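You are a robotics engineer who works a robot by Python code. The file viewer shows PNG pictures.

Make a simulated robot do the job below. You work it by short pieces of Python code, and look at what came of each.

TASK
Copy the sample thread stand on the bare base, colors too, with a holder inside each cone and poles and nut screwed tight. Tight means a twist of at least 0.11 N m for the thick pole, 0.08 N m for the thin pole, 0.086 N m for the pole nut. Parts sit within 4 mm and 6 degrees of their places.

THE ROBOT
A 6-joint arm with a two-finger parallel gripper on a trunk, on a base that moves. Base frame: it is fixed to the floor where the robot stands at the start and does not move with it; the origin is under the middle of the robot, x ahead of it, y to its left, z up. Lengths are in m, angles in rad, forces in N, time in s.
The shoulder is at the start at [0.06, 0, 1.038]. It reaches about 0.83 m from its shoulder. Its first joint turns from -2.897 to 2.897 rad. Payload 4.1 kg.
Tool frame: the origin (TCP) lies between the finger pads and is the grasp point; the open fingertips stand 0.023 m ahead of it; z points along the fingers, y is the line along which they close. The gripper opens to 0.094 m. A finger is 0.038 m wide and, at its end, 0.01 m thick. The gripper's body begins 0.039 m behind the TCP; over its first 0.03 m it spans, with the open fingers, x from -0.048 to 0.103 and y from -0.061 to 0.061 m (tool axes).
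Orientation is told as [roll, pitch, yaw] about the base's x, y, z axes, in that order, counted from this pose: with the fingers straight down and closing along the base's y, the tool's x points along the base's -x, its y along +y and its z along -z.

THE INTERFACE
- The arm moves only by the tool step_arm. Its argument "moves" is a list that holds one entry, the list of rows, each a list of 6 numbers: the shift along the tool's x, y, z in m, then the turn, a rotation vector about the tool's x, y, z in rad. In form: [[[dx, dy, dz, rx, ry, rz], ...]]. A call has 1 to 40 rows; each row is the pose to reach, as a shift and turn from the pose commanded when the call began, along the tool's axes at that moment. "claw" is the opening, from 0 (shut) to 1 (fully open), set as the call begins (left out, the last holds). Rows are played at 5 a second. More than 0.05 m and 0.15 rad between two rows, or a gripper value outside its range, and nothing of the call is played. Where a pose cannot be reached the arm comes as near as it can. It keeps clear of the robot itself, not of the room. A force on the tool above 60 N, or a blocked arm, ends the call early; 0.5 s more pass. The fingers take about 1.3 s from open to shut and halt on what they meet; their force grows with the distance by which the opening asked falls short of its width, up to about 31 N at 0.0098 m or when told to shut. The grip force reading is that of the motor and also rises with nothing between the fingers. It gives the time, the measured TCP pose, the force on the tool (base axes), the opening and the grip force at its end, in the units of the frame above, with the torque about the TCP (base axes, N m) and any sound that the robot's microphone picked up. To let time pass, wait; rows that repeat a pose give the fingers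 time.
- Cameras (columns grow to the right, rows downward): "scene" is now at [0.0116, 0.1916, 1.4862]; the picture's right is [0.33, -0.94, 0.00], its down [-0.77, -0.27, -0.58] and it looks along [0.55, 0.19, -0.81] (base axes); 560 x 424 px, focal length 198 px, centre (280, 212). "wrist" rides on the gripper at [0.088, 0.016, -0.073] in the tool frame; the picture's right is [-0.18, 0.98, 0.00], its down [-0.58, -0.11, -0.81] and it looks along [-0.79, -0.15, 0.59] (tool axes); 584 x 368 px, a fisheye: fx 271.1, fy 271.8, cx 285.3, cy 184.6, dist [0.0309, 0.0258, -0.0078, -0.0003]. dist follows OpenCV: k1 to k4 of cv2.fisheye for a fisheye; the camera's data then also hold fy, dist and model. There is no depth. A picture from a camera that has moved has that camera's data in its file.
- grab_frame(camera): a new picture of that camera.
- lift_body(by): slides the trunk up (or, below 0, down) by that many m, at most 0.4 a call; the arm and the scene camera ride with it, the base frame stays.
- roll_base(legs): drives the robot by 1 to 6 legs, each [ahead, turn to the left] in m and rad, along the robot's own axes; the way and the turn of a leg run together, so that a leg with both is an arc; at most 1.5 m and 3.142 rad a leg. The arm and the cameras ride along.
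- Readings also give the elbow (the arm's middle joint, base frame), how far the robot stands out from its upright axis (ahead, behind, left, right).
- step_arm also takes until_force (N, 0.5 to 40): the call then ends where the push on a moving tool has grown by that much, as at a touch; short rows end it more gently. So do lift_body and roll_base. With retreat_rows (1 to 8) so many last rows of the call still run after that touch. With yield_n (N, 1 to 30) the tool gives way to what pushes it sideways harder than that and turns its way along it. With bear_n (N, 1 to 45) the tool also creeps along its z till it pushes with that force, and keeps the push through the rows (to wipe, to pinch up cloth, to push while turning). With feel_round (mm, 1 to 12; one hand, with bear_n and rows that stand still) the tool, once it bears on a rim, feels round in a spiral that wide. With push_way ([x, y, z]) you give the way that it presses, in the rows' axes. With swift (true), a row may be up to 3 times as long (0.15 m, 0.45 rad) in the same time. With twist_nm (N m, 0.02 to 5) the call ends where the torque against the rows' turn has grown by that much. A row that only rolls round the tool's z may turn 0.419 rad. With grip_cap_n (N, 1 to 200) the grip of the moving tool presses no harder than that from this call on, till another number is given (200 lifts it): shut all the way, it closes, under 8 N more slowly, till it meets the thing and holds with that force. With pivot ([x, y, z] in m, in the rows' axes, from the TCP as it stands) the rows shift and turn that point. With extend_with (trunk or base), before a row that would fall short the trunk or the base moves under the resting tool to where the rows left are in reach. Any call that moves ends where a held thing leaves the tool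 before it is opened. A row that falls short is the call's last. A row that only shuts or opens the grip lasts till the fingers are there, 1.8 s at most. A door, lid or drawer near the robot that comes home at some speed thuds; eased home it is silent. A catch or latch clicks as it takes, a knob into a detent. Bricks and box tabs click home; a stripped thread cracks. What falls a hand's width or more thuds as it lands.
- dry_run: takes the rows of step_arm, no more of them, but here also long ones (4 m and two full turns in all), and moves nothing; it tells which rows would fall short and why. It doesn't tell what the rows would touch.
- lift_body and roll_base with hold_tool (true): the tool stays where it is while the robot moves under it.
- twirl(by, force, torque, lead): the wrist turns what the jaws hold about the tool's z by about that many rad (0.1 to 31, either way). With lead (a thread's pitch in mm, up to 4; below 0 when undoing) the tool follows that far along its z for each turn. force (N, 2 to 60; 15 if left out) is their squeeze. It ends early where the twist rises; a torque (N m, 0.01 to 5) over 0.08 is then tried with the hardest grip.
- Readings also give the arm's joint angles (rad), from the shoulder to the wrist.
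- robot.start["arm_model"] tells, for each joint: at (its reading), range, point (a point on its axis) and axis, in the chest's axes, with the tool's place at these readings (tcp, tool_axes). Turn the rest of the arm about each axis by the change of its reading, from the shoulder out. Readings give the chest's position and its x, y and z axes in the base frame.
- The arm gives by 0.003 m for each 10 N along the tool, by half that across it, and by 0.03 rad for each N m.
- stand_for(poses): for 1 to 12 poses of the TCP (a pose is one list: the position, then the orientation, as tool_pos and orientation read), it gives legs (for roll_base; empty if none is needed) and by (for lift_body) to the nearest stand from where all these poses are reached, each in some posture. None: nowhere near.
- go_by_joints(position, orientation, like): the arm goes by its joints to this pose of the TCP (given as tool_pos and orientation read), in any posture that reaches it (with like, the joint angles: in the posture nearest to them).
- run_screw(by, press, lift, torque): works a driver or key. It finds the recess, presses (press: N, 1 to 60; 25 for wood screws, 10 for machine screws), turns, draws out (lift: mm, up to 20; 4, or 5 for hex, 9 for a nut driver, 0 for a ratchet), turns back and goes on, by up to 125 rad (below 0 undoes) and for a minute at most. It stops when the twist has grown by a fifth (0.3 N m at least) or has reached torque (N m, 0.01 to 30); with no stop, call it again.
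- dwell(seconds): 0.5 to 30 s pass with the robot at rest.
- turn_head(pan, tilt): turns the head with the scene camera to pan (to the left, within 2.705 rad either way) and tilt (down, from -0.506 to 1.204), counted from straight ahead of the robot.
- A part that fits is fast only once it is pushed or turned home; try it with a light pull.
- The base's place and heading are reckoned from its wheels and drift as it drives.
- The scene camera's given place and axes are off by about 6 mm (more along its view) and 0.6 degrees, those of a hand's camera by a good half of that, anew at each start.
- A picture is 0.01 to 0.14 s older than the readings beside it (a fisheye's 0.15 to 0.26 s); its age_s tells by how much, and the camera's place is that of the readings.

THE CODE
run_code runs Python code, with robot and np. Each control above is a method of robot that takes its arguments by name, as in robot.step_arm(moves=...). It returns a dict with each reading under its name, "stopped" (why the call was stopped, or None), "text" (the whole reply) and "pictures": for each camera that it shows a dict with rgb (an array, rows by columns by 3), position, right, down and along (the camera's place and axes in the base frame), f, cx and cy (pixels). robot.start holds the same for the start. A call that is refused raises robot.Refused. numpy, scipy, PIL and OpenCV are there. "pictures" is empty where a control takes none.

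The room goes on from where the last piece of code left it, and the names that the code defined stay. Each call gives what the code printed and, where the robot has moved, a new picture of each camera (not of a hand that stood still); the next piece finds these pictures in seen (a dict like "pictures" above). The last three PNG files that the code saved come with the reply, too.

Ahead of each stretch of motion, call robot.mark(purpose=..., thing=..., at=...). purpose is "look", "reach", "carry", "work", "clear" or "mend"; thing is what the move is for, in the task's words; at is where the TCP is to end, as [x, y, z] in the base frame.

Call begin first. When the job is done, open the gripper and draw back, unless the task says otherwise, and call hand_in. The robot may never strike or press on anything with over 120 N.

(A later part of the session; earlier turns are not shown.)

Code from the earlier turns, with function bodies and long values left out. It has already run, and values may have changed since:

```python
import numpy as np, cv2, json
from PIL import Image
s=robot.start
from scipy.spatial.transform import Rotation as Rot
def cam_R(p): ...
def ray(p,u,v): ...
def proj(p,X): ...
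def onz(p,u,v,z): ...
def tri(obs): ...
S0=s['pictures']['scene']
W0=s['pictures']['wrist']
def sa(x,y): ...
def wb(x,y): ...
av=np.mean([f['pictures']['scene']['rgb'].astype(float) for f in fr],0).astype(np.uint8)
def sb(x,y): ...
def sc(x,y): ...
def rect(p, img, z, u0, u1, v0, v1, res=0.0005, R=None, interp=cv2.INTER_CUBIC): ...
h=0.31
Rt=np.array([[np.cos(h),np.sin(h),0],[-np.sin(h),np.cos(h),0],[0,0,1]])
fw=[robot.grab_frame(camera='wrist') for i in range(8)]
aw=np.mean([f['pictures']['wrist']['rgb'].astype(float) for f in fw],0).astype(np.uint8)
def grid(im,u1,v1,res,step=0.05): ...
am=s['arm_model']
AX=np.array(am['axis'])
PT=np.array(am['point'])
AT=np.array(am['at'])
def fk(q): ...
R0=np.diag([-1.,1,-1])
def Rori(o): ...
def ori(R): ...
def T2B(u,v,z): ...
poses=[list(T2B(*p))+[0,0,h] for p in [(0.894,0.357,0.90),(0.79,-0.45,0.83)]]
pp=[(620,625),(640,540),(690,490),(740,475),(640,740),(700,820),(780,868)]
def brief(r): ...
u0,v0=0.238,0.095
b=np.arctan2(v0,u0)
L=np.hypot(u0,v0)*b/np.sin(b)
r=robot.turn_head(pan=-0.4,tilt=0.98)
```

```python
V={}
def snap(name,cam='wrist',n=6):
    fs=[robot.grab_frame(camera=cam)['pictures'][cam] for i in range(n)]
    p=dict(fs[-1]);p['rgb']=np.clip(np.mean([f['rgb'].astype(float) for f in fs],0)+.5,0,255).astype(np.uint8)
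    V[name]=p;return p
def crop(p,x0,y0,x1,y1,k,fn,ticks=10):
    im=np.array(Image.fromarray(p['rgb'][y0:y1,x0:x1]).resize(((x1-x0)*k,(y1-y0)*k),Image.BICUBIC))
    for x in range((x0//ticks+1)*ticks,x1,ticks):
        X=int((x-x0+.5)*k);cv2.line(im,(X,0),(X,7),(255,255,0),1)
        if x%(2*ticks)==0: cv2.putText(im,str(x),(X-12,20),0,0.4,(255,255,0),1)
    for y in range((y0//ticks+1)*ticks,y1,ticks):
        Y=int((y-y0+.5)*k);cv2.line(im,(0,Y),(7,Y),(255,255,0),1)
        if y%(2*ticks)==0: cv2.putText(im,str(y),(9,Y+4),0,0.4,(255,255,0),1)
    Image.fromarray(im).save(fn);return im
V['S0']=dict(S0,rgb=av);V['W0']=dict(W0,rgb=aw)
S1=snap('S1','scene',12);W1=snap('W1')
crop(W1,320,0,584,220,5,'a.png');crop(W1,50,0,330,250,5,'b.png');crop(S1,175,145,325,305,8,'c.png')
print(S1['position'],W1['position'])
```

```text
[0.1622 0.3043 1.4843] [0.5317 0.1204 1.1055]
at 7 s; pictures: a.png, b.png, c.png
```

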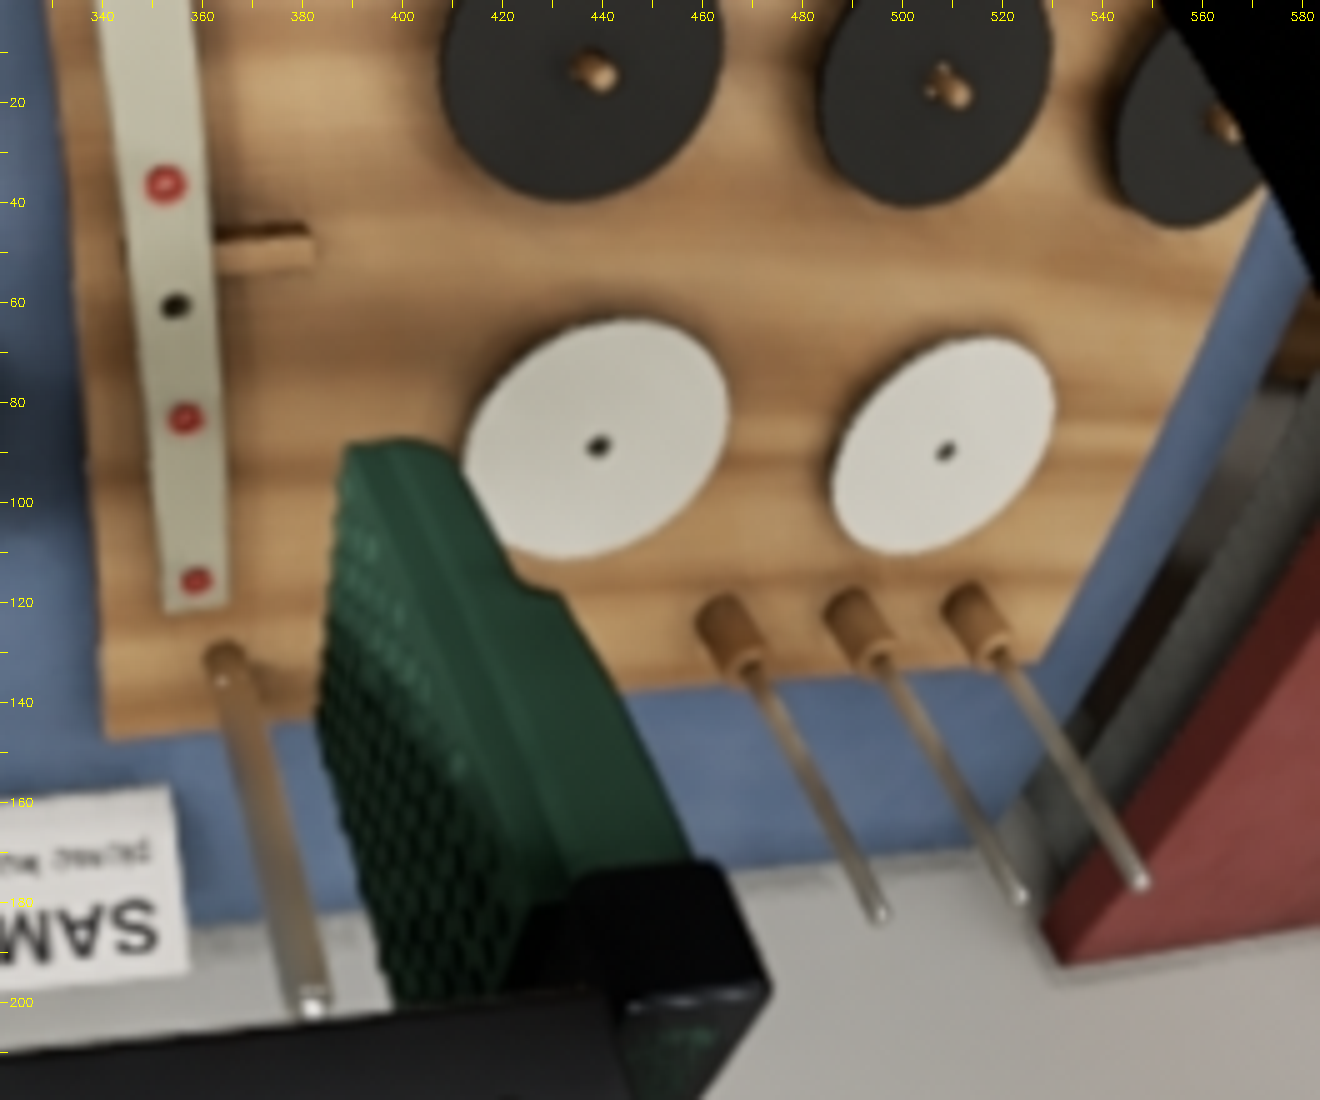

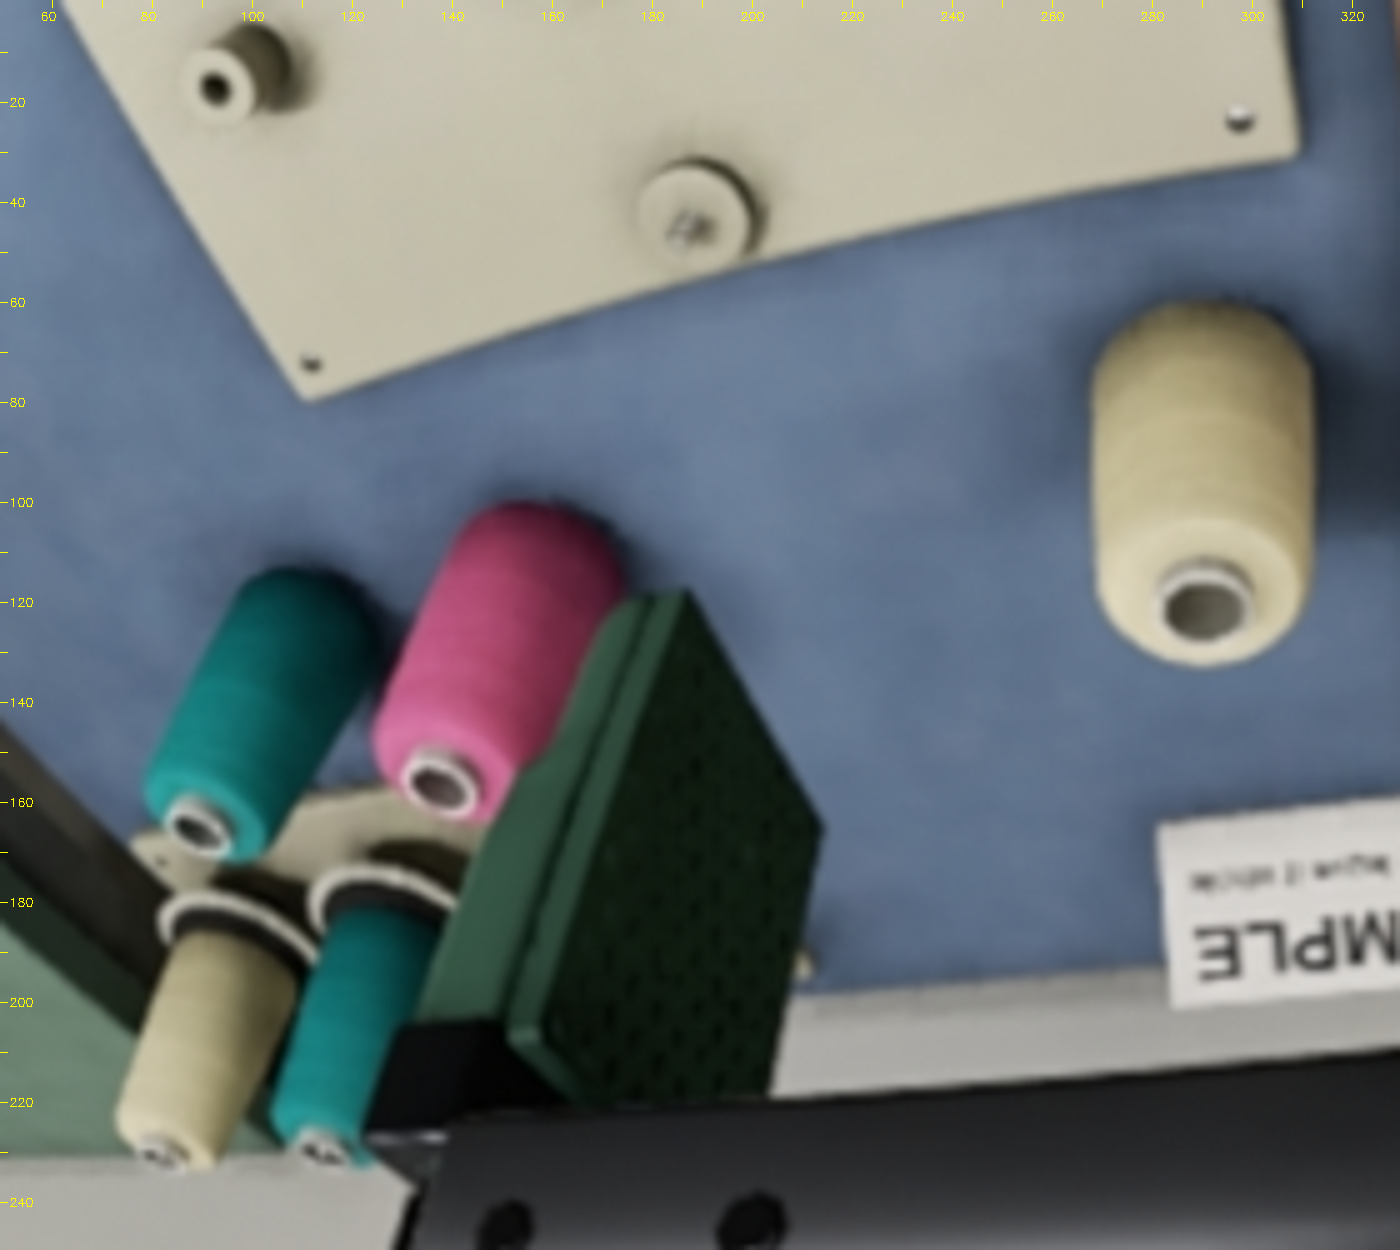

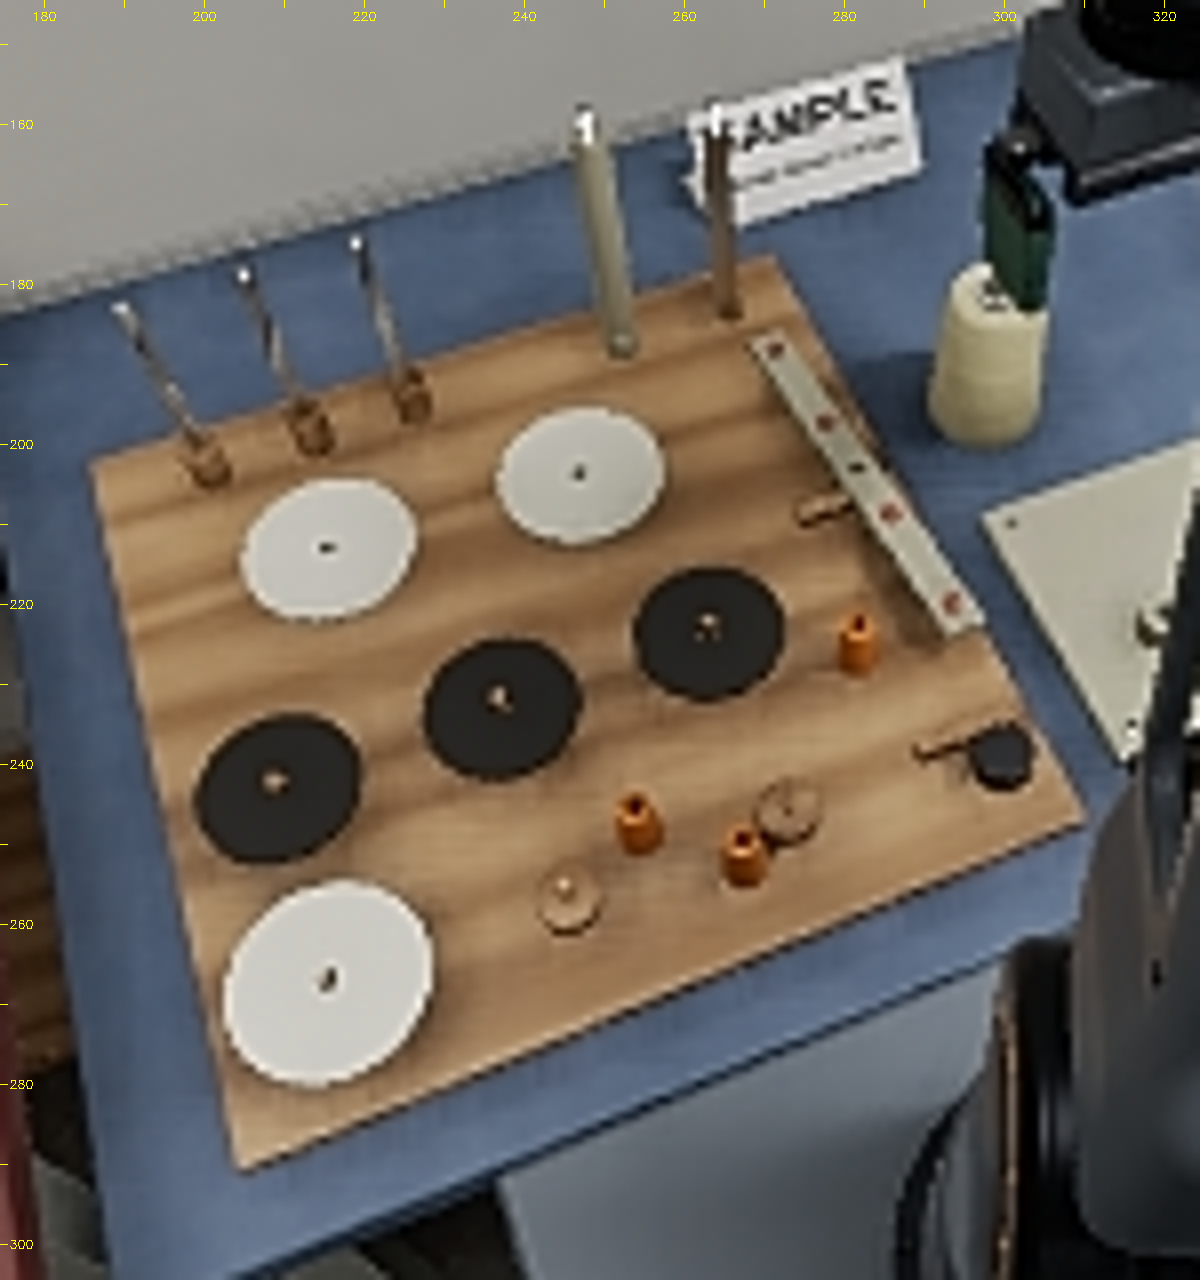

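```python
crop(S1,220,250,420,424,6,'a.png')
def B2T(X): return np.asarray(X)@Rt.T
def ob(p,x0,y0,k): return lambda x,y:(p,x0+(x+.5)/k-.5,y0+(y+.5)/k-.5)
wa=ob(W1,320,0,5);sc1=ob(S1,175,145,8)
pairs={'w2':(wa(599,446),sc1(579,472)),'w1':(wa(946,451),sc1(327,547)),'pin1top':(wa(1142,882),sc1(121,309)),'pin2top':(wa(1020,897),sc1(244,274)),'pin3top':(wa(880,915),sc1(356,242)),
'barhole':(wa(175,306),sc1(857,468)),'red2':(wa(165,184),sc1(891,513)),'red3':(wa(185,418),sc1(826,423)),'red4':(wa(196,580),sc1(776,348)),'trayBR':(wa(108,738),sc1(770,258)),'trayBL':(wa(1040,660),sc1(90,465)),
'baseBL':(ob(W1,50,0,5)(1240,118),sc1(1011,523))}
for k,v in pairs.items():
    X,e=tri(v);print(k,B2T(X),e[0])
for z in (0.45,0.5,0.55,0.6):
    print(z,[B2T(onz(S1,u,v,z))-[0.237,0.103,0] for u,v in [(237.5,292.5),(360,320),(380,349),(295,397)]])
```

```text
w2 [0.8147 0.1701 0.7371] 0.000646183686252343
w1 [0.8161 0.3172 0.7431] 0.0003128426434060807
pin1top [0.8965 0.367  0.8837] 0.0029095715194886
pin2top [0.896  0.3047 0.8836] 0.002347394174269768
pin3top [0.9003 0.246  0.88  ] 0.0025881143978520775
barhole [0.7497 0.0197 0.7411] 0.0023744211053028474
red2 [0.7059 0.0168 0.7509] 0.0030265852506515846
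red3 [0.7924 0.0225 0.7363] 0.0012252098746562796
red4 [0.8646 0.027  0.7308] 0.0002502662112754582
trayBR [ 0.9601 -0.0051  0.7103] 0.002303356136186727
trayBL [0.9345 0.4337 0.7377] 0.00244736045532032
baseBL [ 0.6873 -0.0537  0.7255] 0.004490574724152504
0.45 [array([0.2914, 0.2474, 0.45  ]), array([-0.0432, -0.2402,  0.45  ]), array([-0.1682, -0.254 ,  0.45  ]), array([-0.1651,  0.1479,  0.45  ])]
0.5 [array([0.2778, 0.2421, 0.5   ]), array([-0.0406, -0.2219,  0.5   ]), array([-0.1596, -0.2351,  0.5   ]), array([-0.1566,  0.1474,  0.5   ])]
0.55 [array([0.2642, 0.2368, 0.55  ]), array([-0.038 , -0.2037,  0.55  ]), array([-0.1509, -0.2162,  0.55  ]), array([-0.1481,  0.1469,  0.55  ])]
0.6 [array([0.2506, 0.2314, 0.6   ]), array([-0.0354, -0.1854,  0.6   ]), array([-0.1423, -0.1973,  0.6   ]), array([-0.1396,  0.1464,  0.6   ])]
at 7 s; pictures: a.png
```

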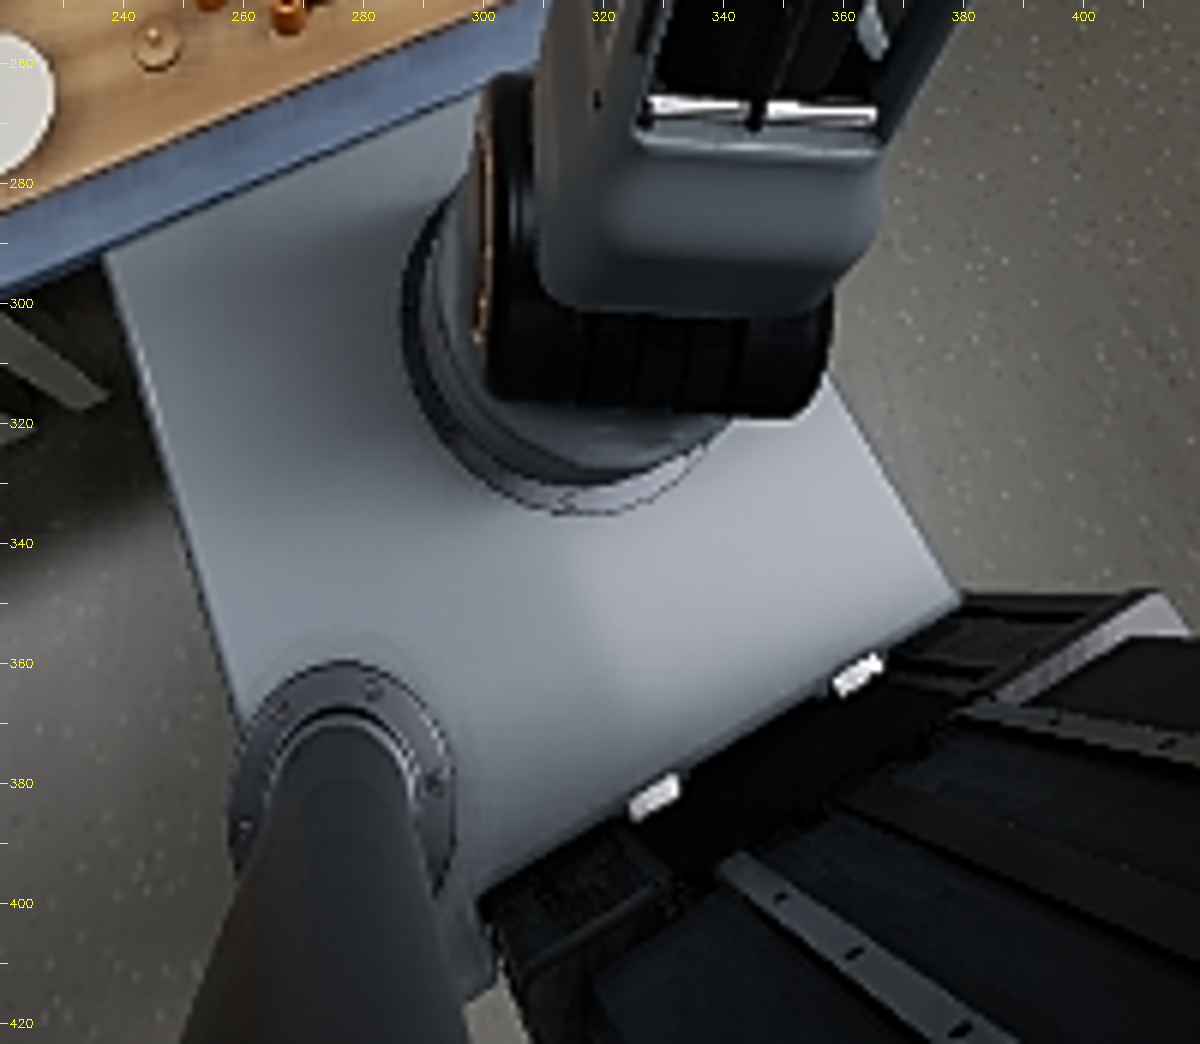

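```python
from scipy.spatial.transform import Slerp
ST={'r':r,'cmd':None}
def RT(yaw=0,tilt=0,roll=0):
    # tool rotation in table axes; tilt>0: fingers lean toward the tool's -x side (away from the camera)
    return Rot.from_euler('z',yaw).as_matrix()@Rot.from_euler('y',-tilt).as_matrix()@Rot.from_euler('x',roll).as_matrix()@R0
def meas(r=None):
    r=r or ST['r'];return Rt@np.array(r['tool_pos']),Rt@Rori(r['orientation'])
def cur(): return ST['cmd'] if ST['cmd'] is not None else meas()
def mark(purpose,thing,p): robot.mark(purpose=purpose,thing=thing,at=[round(float(x),4) for x in Rt.T@np.array(p,float)])
def path(wps,vmax=0.04,wmax=0.12,blend=0.04,vend=0.008,acc=0.014,start=None):
    p0,Q0=start or cur();P=[p0];Q=[Q0]
    for w in wps:
        P.append(np.array(w[0],float));Q.append(w[1] if w[1] is not None else Q[-1])
    P=np.array(P);n=len(P)-1
    ang=[np.linalg.norm(Rot.from_matrix(Q[i].T@Q[i+1]).as_rotvec()) for i in range(n)]
    ln=[max(np.linalg.norm(P[i+1]-P[i]),ang[i]*vmax/wmax,1e-6) for i in range(n)]
    cs=np.r_[0,np.cumsum(ln)];sl=Slerp(cs,Rot.from_matrix(np.array(Q)))
    def pos(x):
        for i in range(1,n):
            b=min(blend,ln[i-1]/2,ln[i]/2)
            if abs(x-cs[i])<b:
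                A=P[i]+(P[i-1]-P[i])*b/ln[i-1];C=P[i]+(P[i+1]-P[i])*b/ln[i];t=(x-cs[i]+b)/(2*b)
                return (1-t)**2*A+2*t*(1-t)*P[i]+t*t*C
        return np.array([np.interp(x,cs,P[:,k]) for k in range(3)])
    L=cs[-1];N=1
    while True:
        st=np.array([min(vmax,acc*(i+1),vend+acc*(N-1-i)) for i in range(N)])
        if st.sum()>=L: break
        N+=1
    xs=np.minimum(np.cumsum(st*L/st.sum()),L)
    return [(pos(x),sl(x).as_matrix()) for x in xs]
def torows(poses,start=None):
    p0,Q0=start or cur()
    return [[float(a) for a in np.r_[Q0.T@(p-p0),Rot.from_matrix(Q0.T@Q).as_rotvec()]] for p,Q in poses]
def report(r):
    p,Q=meas(r);e=Rot.from_matrix(Q@R0.T).as_euler('xyz')
    print('t',r['time_s'],'stop',r['stopped'],'p',p,'rpy',e,'F',Rt@np.array(r['ft_force']),'Tq',Rt@np.array(r['ft_torque']),'open',r['opening'],'ff',r['finger_force'],'chestz',r['chest position'][2])
    known=('time_s','tool_pos','orientation','ft_force','ft_torque','opening','finger_force','joint angles','elbow','trunk travel','robot x','stands out','chest','head pan')
    for l in r['text'].split('\n'):
        if not l.startswith(known): print('   >',l)
def play(poses,**kw):
    assert len(poses)<=40,len(poses)
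    r=robot.step_arm(moves=[torows(poses)],**kw);ST['r']=r
    free=r['stopped'] is None and not any(k in kw for k in('bear_n','yield_n','feel_round'))
    ST['cmd']=poses[-1] if free else None
    report(r);return r
def go(wps,hold=0,vmax=0.04,wmax=0.12,blend=0.04,vend=0.008,acc=0.014,**kw):
    ps=path(wps,vmax,wmax,blend,vend,acc);ps+= [ps[-1]]*hold
    return play(ps,**kw)
def dry(wps):
    r=robot.dry_run(moves=[torows(path(wps))]);print(r['text'])
def grip(width,n=1,**kw):
    return play([cur()]*n,claw=float(np.clip(width/0.094,0,1)),**kw)
def tsnap(name,n=6):
    p=snap(name,'wrist',n);p['tool']=meas();return p
V['W1']['tool']=meas()
print(meas())
dry([((0.76,0.2,0.96),RT()),((0.897,0.365,0.93),RT()),((0.897,0.365,0.868),RT())])
```

```text
(array([ 0.6315, -0.0625,  1.0326]), array([[-1.   ,  0.001,  0.001],
       [ 0.001,  1.   , -0.   ],
       [-0.001,  0.   , -1.   ]]))
every row is in reach
at 7 s; pictures: scene, wrist
```

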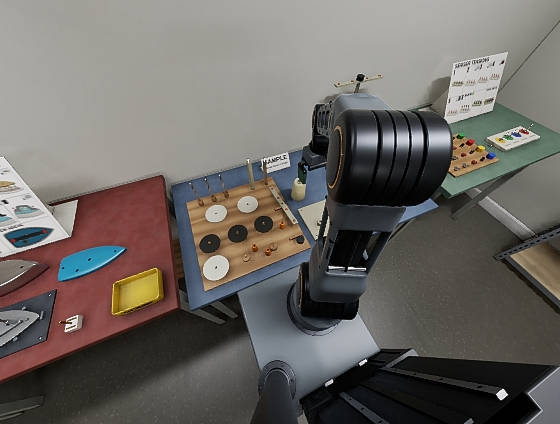

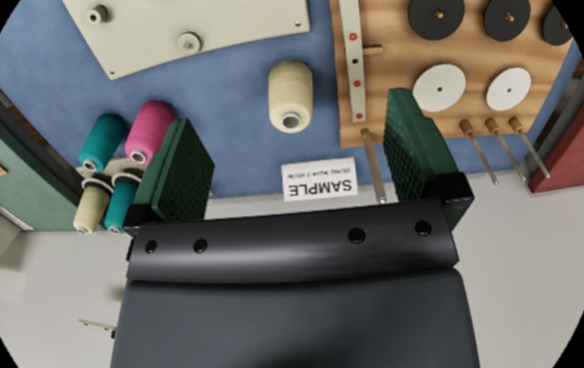

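```python
mark('reach','spool pin',(0.897,0.365,0.868))
go([((0.775,0.215,0.955),RT())],claw=0.4)
W2=tsnap('W2');S2=snap('S2','scene',8)
crop(W2,150,0,450,230,4,'a.png')
```

```text
t 9.3 stop None p [0.7758 0.2159 0.9542] rpy [-0.004  0.004  0.002] F [0.6287 0.3236 0.4   ] Tq [ 0.0282  0.0225 -0.02  ] open 0.0381 ff 0.0 chestz 1.0388
   > joints allow a turn about the tool's z of: [2.793, -3.142]
at 9 s; pictures: scene, wrist, a.png
```

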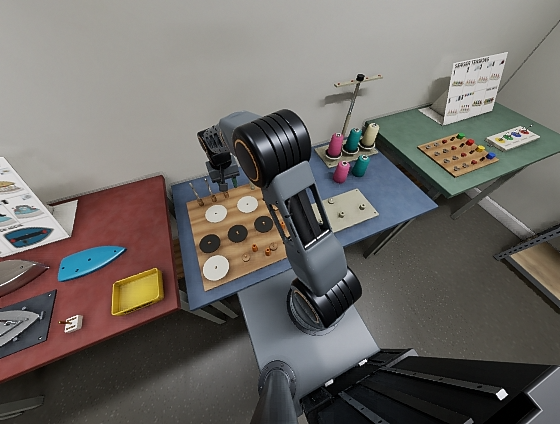

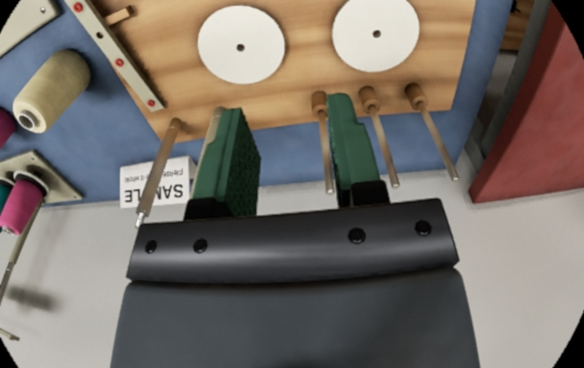

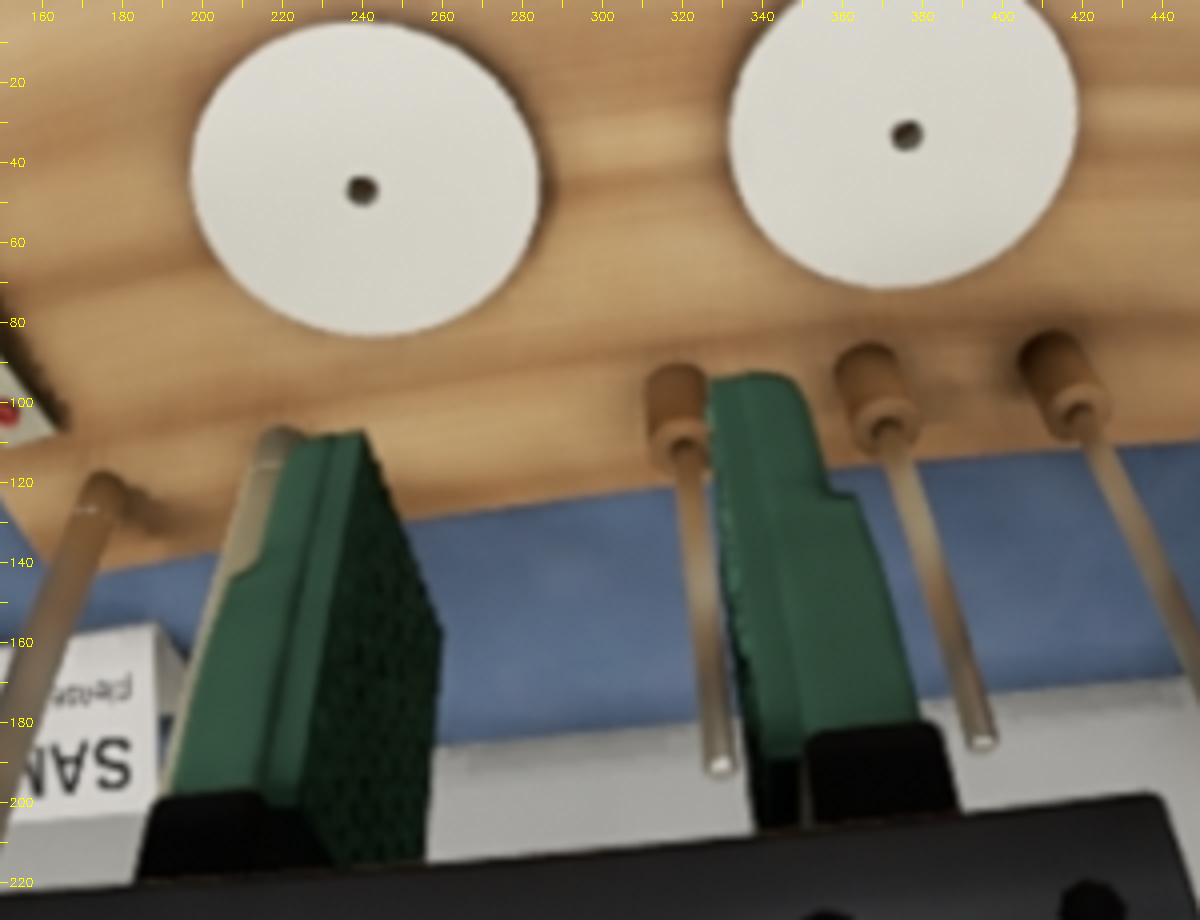

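```python
from scipy.optimize import least_squares
from scipy.ndimage import map_coordinates
def blob(p,u,v,rad=6,sign=-1,ch=None):
    im=p['rgb'].astype(float);g=im.mean(2) if ch is None else im@np.array(ch,float)
    for _ in range(4):
        yy,xx=np.mgrid[int(v)-rad-2:int(v)+rad+3,int(u)-rad-2:int(u)+rad+3]
        ok=(yy>=0)&(yy<g.shape[0])&(xx>=0)&(xx<g.shape[1]);yy=yy[ok];xx=xx[ok]
        d=np.hypot(xx-u,yy-v);val=g[yy,xx]*sign
        bg=np.median(val[(d>rad-1)&(d<rad+1)]);pk=val[d<rad].max()
        w=np.clip((val-bg)/(pk-bg)*2-0.3,0,1)*(d<rad)
        u=(w*xx).sum()/w.sum();v=(w*yy).sum()/w.sum()
    return (p,u,v)
def T2Bv(X): return np.asarray(X,float)@Rt
def projT(p,X): return proj(p,T2Bv(X))
def onzT(p,u,v,z): return B2T(onz(p,u,v,z))
def triT(obs):
    X,e=tri(obs);return B2T(X),np.array(e)
def edges(p,c,r,dr=0.004,ch=(1/3,1/3,1/3),sign=1,angs=None):
    # edge points (pixels) of a level circle; sign=+1: inside brighter
    g=p['rgb'].astype(float)@np.array(ch,float);out=[]
    for a in (np.arange(0,360,6) if angs is None else angs):
        rr=np.linspace(r-dr,r+dr,61);X=np.array(c)+np.outer(rr,[np.cos(np.radians(a)),np.sin(np.radians(a)),0])
        uv=projT(p,X)
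        if uv.min()<1 or uv[:,0].max()>g.shape[1]-2 or uv[:,1].max()>g.shape[0]-2: continue
        val=map_coordinates(g,[uv[:,1],uv[:,0]],order=3,mode='nearest') if False else cv2.remap(g.astype(np.float32),uv[None,:,0].astype(np.float32),uv[None,:,1].astype(np.float32),cv2.INTER_CUBIC)[0]
        d=-sign*np.gradient(np.convolve(np.pad(val,3,'edge'),np.ones(7)/7,'valid'));i=np.argmax(d)
        if i<4 or i>56: continue
        w=np.clip(d-0.6*d[i],0,None)*(abs(np.arange(61)-i)<12);j=(w*np.arange(61)).sum()/w.sum()
        out.append([np.interp(j,np.arange(61),uv[:,0]),np.interp(j,np.arange(61),uv[:,1])])
    return np.array(out)
def circfit(p,pts,z,c0,r0,fixr=False):
    X=np.array([onzT(p,u,v,z)[:2] for u,v in pts])
    f=lambda x:(np.linalg.norm(X-x[:2],axis=1)-(r0 if fixr else x[2]))
    o=least_squares(f,[c0[0],c0[1],r0],loss='cauchy',f_scale=0.0004);return o.x,np.median(abs(o.fun))
w2a=ob(W2,150,0,4)
F={'w2':[blob(*wa(599,446),5),blob(*w2a(362,190),7)],'w1':[blob(*wa(946,451),4),blob(*w2a(907,135),7)],
'pin3top':[wa(880,915),w2a(721,766)],'pin2top':[wa(1020,897),w2a(983,742)],'pin1top':[wa(1142,882),(W2,455.5,178)],
'sock3':[wa(747,667),w2a(685,449)],'sock2':[wa(875,659),w2a(888,430)],'sock1':[wa(996,654),w2a(1078,414)],
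'red4':[blob(*wa(196,580),5,1,(1,-1,0)),blob(W2,151,102,6,1,(1,-1,0))],'red3':[blob(*wa(185,418),6,1,(1,-1,0)),blob(W2,119,62,7,1,(1,-1,0))],'red2':[blob(*wa(165,184),6,1,(1,-1,0)),blob(W2,78,7,7,1,(1,-1,0))],
'trayBL':[wa(1040,660),(W2,451,110)],'trayBR':[wa(108,738),(W2,163,143.5)]}
Pm={}
for k,v in F.items():
    Pm[k],e=triT(v);print(k,Pm[k],e[0])
for k in('w1','w2'):
    for p in(W1,W2):
        pts=edges(p,Pm[k],0.049,0.006,ch=(0,0,1));print(k,circfit(p,pts,Pm[k][2],Pm[k],0.049))
crop(S2,310,60,400,240,8,'a.png')
```

```text
w2 [0.8014 0.16   0.7535] 0.0005510163727667631
w1 [0.8058 0.3034 0.757 ] 0.0002501373312642687
pin3top [0.8873 0.2338 0.8898] 0.0009841622924312058
pin2top [0.8859 0.2931 0.8917] 0.0006536048735270597
pin1top [0.886  0.3527 0.8921] 0.001173963124300926
sock3 [0.8894 0.2351 0.7747] 0.00044633031790577824
sock2 [0.8908 0.2959 0.7743] 0.00042273122411073846
sock1 [0.8871 0.3534 0.7793] 0.0007720850844700402
red4 [0.8437 0.0225 0.7547] 0.000891278837996078
red3 [0.7745 0.0181 0.7606] 0.0007345190984151353
red2 [0.6952 0.0128 0.7677] 0.0004587796741507984
trayBL [0.9257 0.4201 0.7495] 0.0002300850225666747
trayBR [ 0.9271 -0.0087  0.7423] 0.0015132863630206578
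w1 (array([0.806 , 0.3032, 0.0477]), np.float64(0.00038069957747886157))
w1 (array([0.8055, 0.3037, 0.0468]), np.float64(0.00010235474812425593))
w2 (array([0.802 , 0.1599, 0.0478]), np.float64(0.00022655437090374902))
w2 (array([0.8007, 0.1604, 0.0468]), np.float64(6.647706140038012e-05))
at 9 s; pictures: a.png
```

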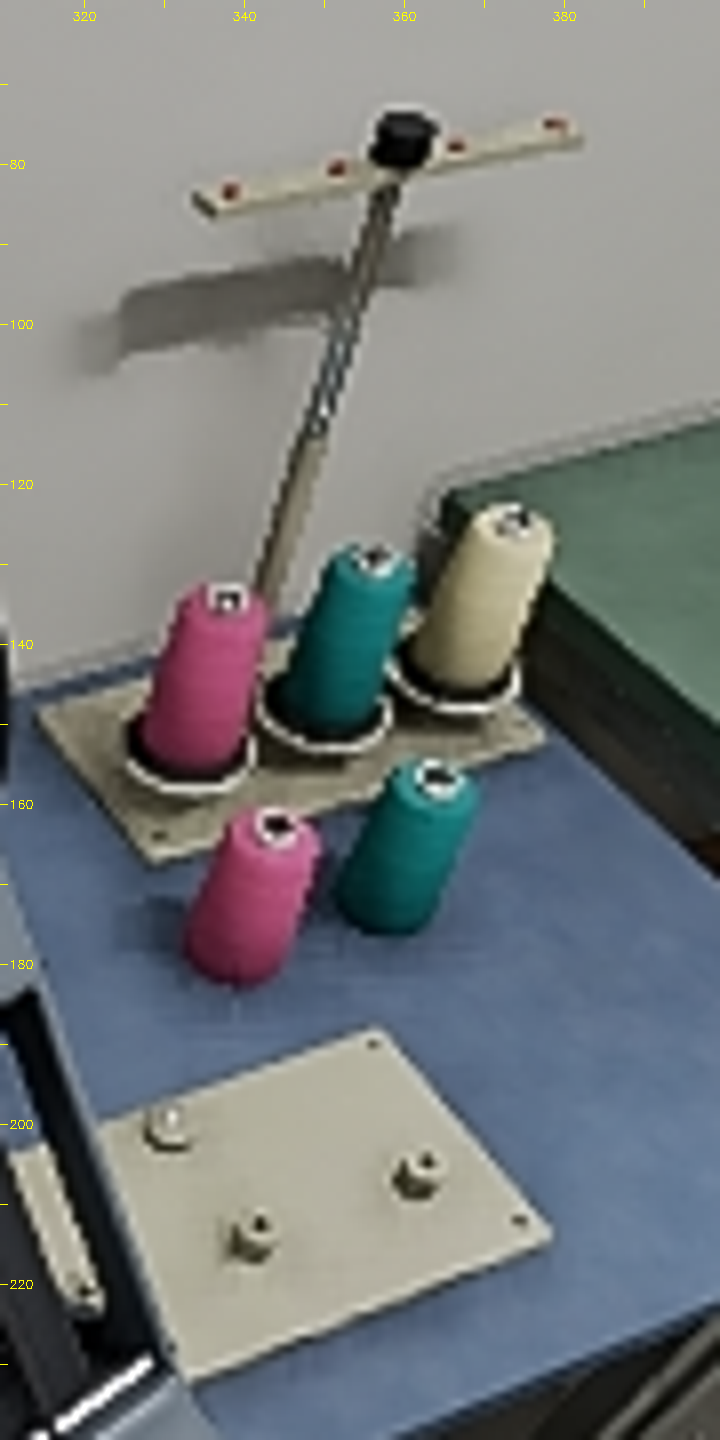

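```python
mark('reach','spool pin',(0.886,0.353,0.875))
go([((0.886,0.353,0.93),RT())])
W3=tsnap('W3')
crop(W3,100,0,400,230,4,'a.png')
```

```text
t 11.2 stop None p [0.8848 0.3535 0.9314] rpy [-0.004  0.004  0.002] F [-0.0647  0.1257  0.2   ] Tq [ 0.0065 -0.0126  0.04  ] open 0.0381 ff 0.0 chestz 1.0388
   > joints allow a turn about the tool's z of: [2.618, -3.316]
at 11 s; pictures: scene, wrist, a.png
```

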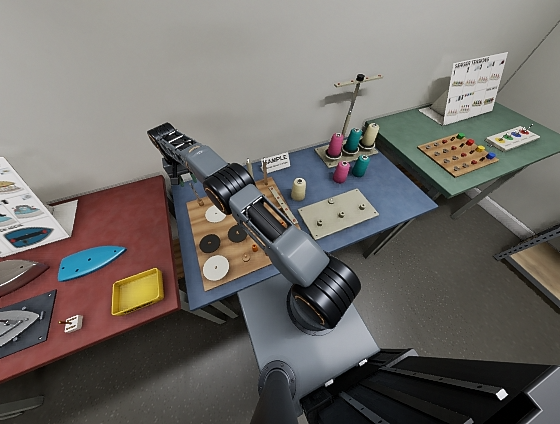

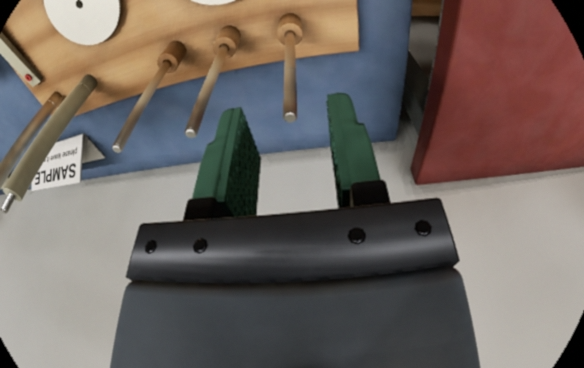

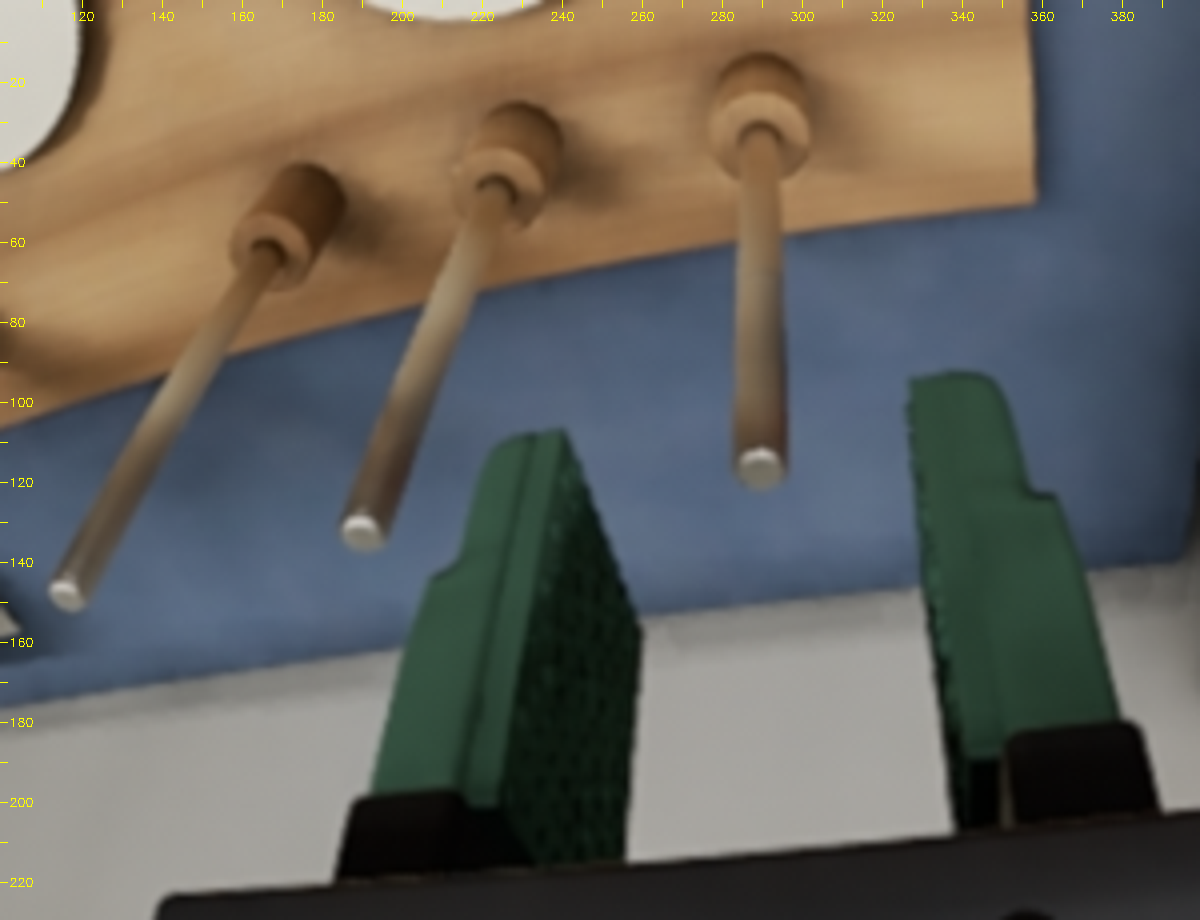

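```python
w3a=ob(W3,100,0,4)
for k,o in {'pin1top':w3a(762,470),'pin2top':w3a(363,534),'pin3top':w3a(67,596),'sock1':w3a(761,138),'sock2':w3a(496,193),'sock3':w3a(267,257),'trayBL':w3a(1037,204),'w2':blob(W3,80,4,6)}.items(): F[k].append(o)
F['w2'].pop()
def toolcam(p):
    t,Q=p['tool'];Rc=cam_R(p)@Rt.T  # rows: cam axes in T
    return Q.T@(B2T(p['position'])-t),Rc@Q
for p in (W1,W2,W3): print(*toolcam(p))
def projtool(p,X):
    t,Q=p['tool'];return projT(p,t+np.asarray(X,float)@Q.T)
for p,op in((W1,0.094),(W3,0.0381)):
    print([projtool(p,[x,y*op/2,0.023]) for x,y in((0.019,1),(0.019,-1),(-0.019,-1))])
for k,v in F.items(): print(k,*triT(v))
crop(W3,210,80,370,220,8,'a.png');crop(W1,150,70,460,230,4,'b.png')
```

```text
[ 0.0884  0.0149 -0.073 ] [[-0.1817  0.9833 -0.0007]
 [-0.5826 -0.1083 -0.8055]
 [-0.7922 -0.146   0.5927]]
[ 0.0897  0.0148 -0.0726] [[-0.1845  0.9828 -0.003 ]
 [-0.5813 -0.1116 -0.8059]
 [-0.7925 -0.147   0.592 ]]
[ 0.0892  0.0144 -0.0728] [[-0.1855  0.9826 -0.0015]
 [-0.5825 -0.1111 -0.8052]
 [-0.7915 -0.1485  0.593 ]]
[array([388.0315,  90.3127]), array([183.3187, 120.7286]), array([212.5965, 170.4315])]
[array([326.0783,  98.3975]), array([240.4861, 111.47  ]), array([261.58  , 165.4814])]
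w2 [0.8014 0.16   0.7535] [0.0006 0.0006]
w1 [0.8058 0.3034 0.757 ] [0.0003 0.0003]
pin3top [0.8879 0.2341 0.8894] [0.001  0.001  0.0002]
pin2top [0.8872 0.294  0.8908] [0.0008 0.0008 0.0002]
pin1top [0.8867 0.3533 0.8918] [0.0011 0.0013 0.0001]
sock3 [0.8884 0.2346 0.7758] [0.0005 0.0007 0.0003]
sock2 [0.8885 0.2944 0.7765] [0.0009 0.0009 0.0006]
sock1 [0.8872 0.3539 0.7788] [0.0011 0.0005 0.0007]
red4 [0.8437 0.0225 0.7547] [0.0009 0.0009]
red3 [0.7745 0.0181 0.7606] [0.0007 0.0007]
red2 [0.6952 0.0128 0.7677] [0.0005 0.0005]
trayBL [0.9242 0.4183 0.7512] [0.0005 0.0005 0.0005]
trayBR [ 0.9271 -0.0087  0.7423] [0.0015 0.0015]
at 11 s; pictures: a.png, b.png
```

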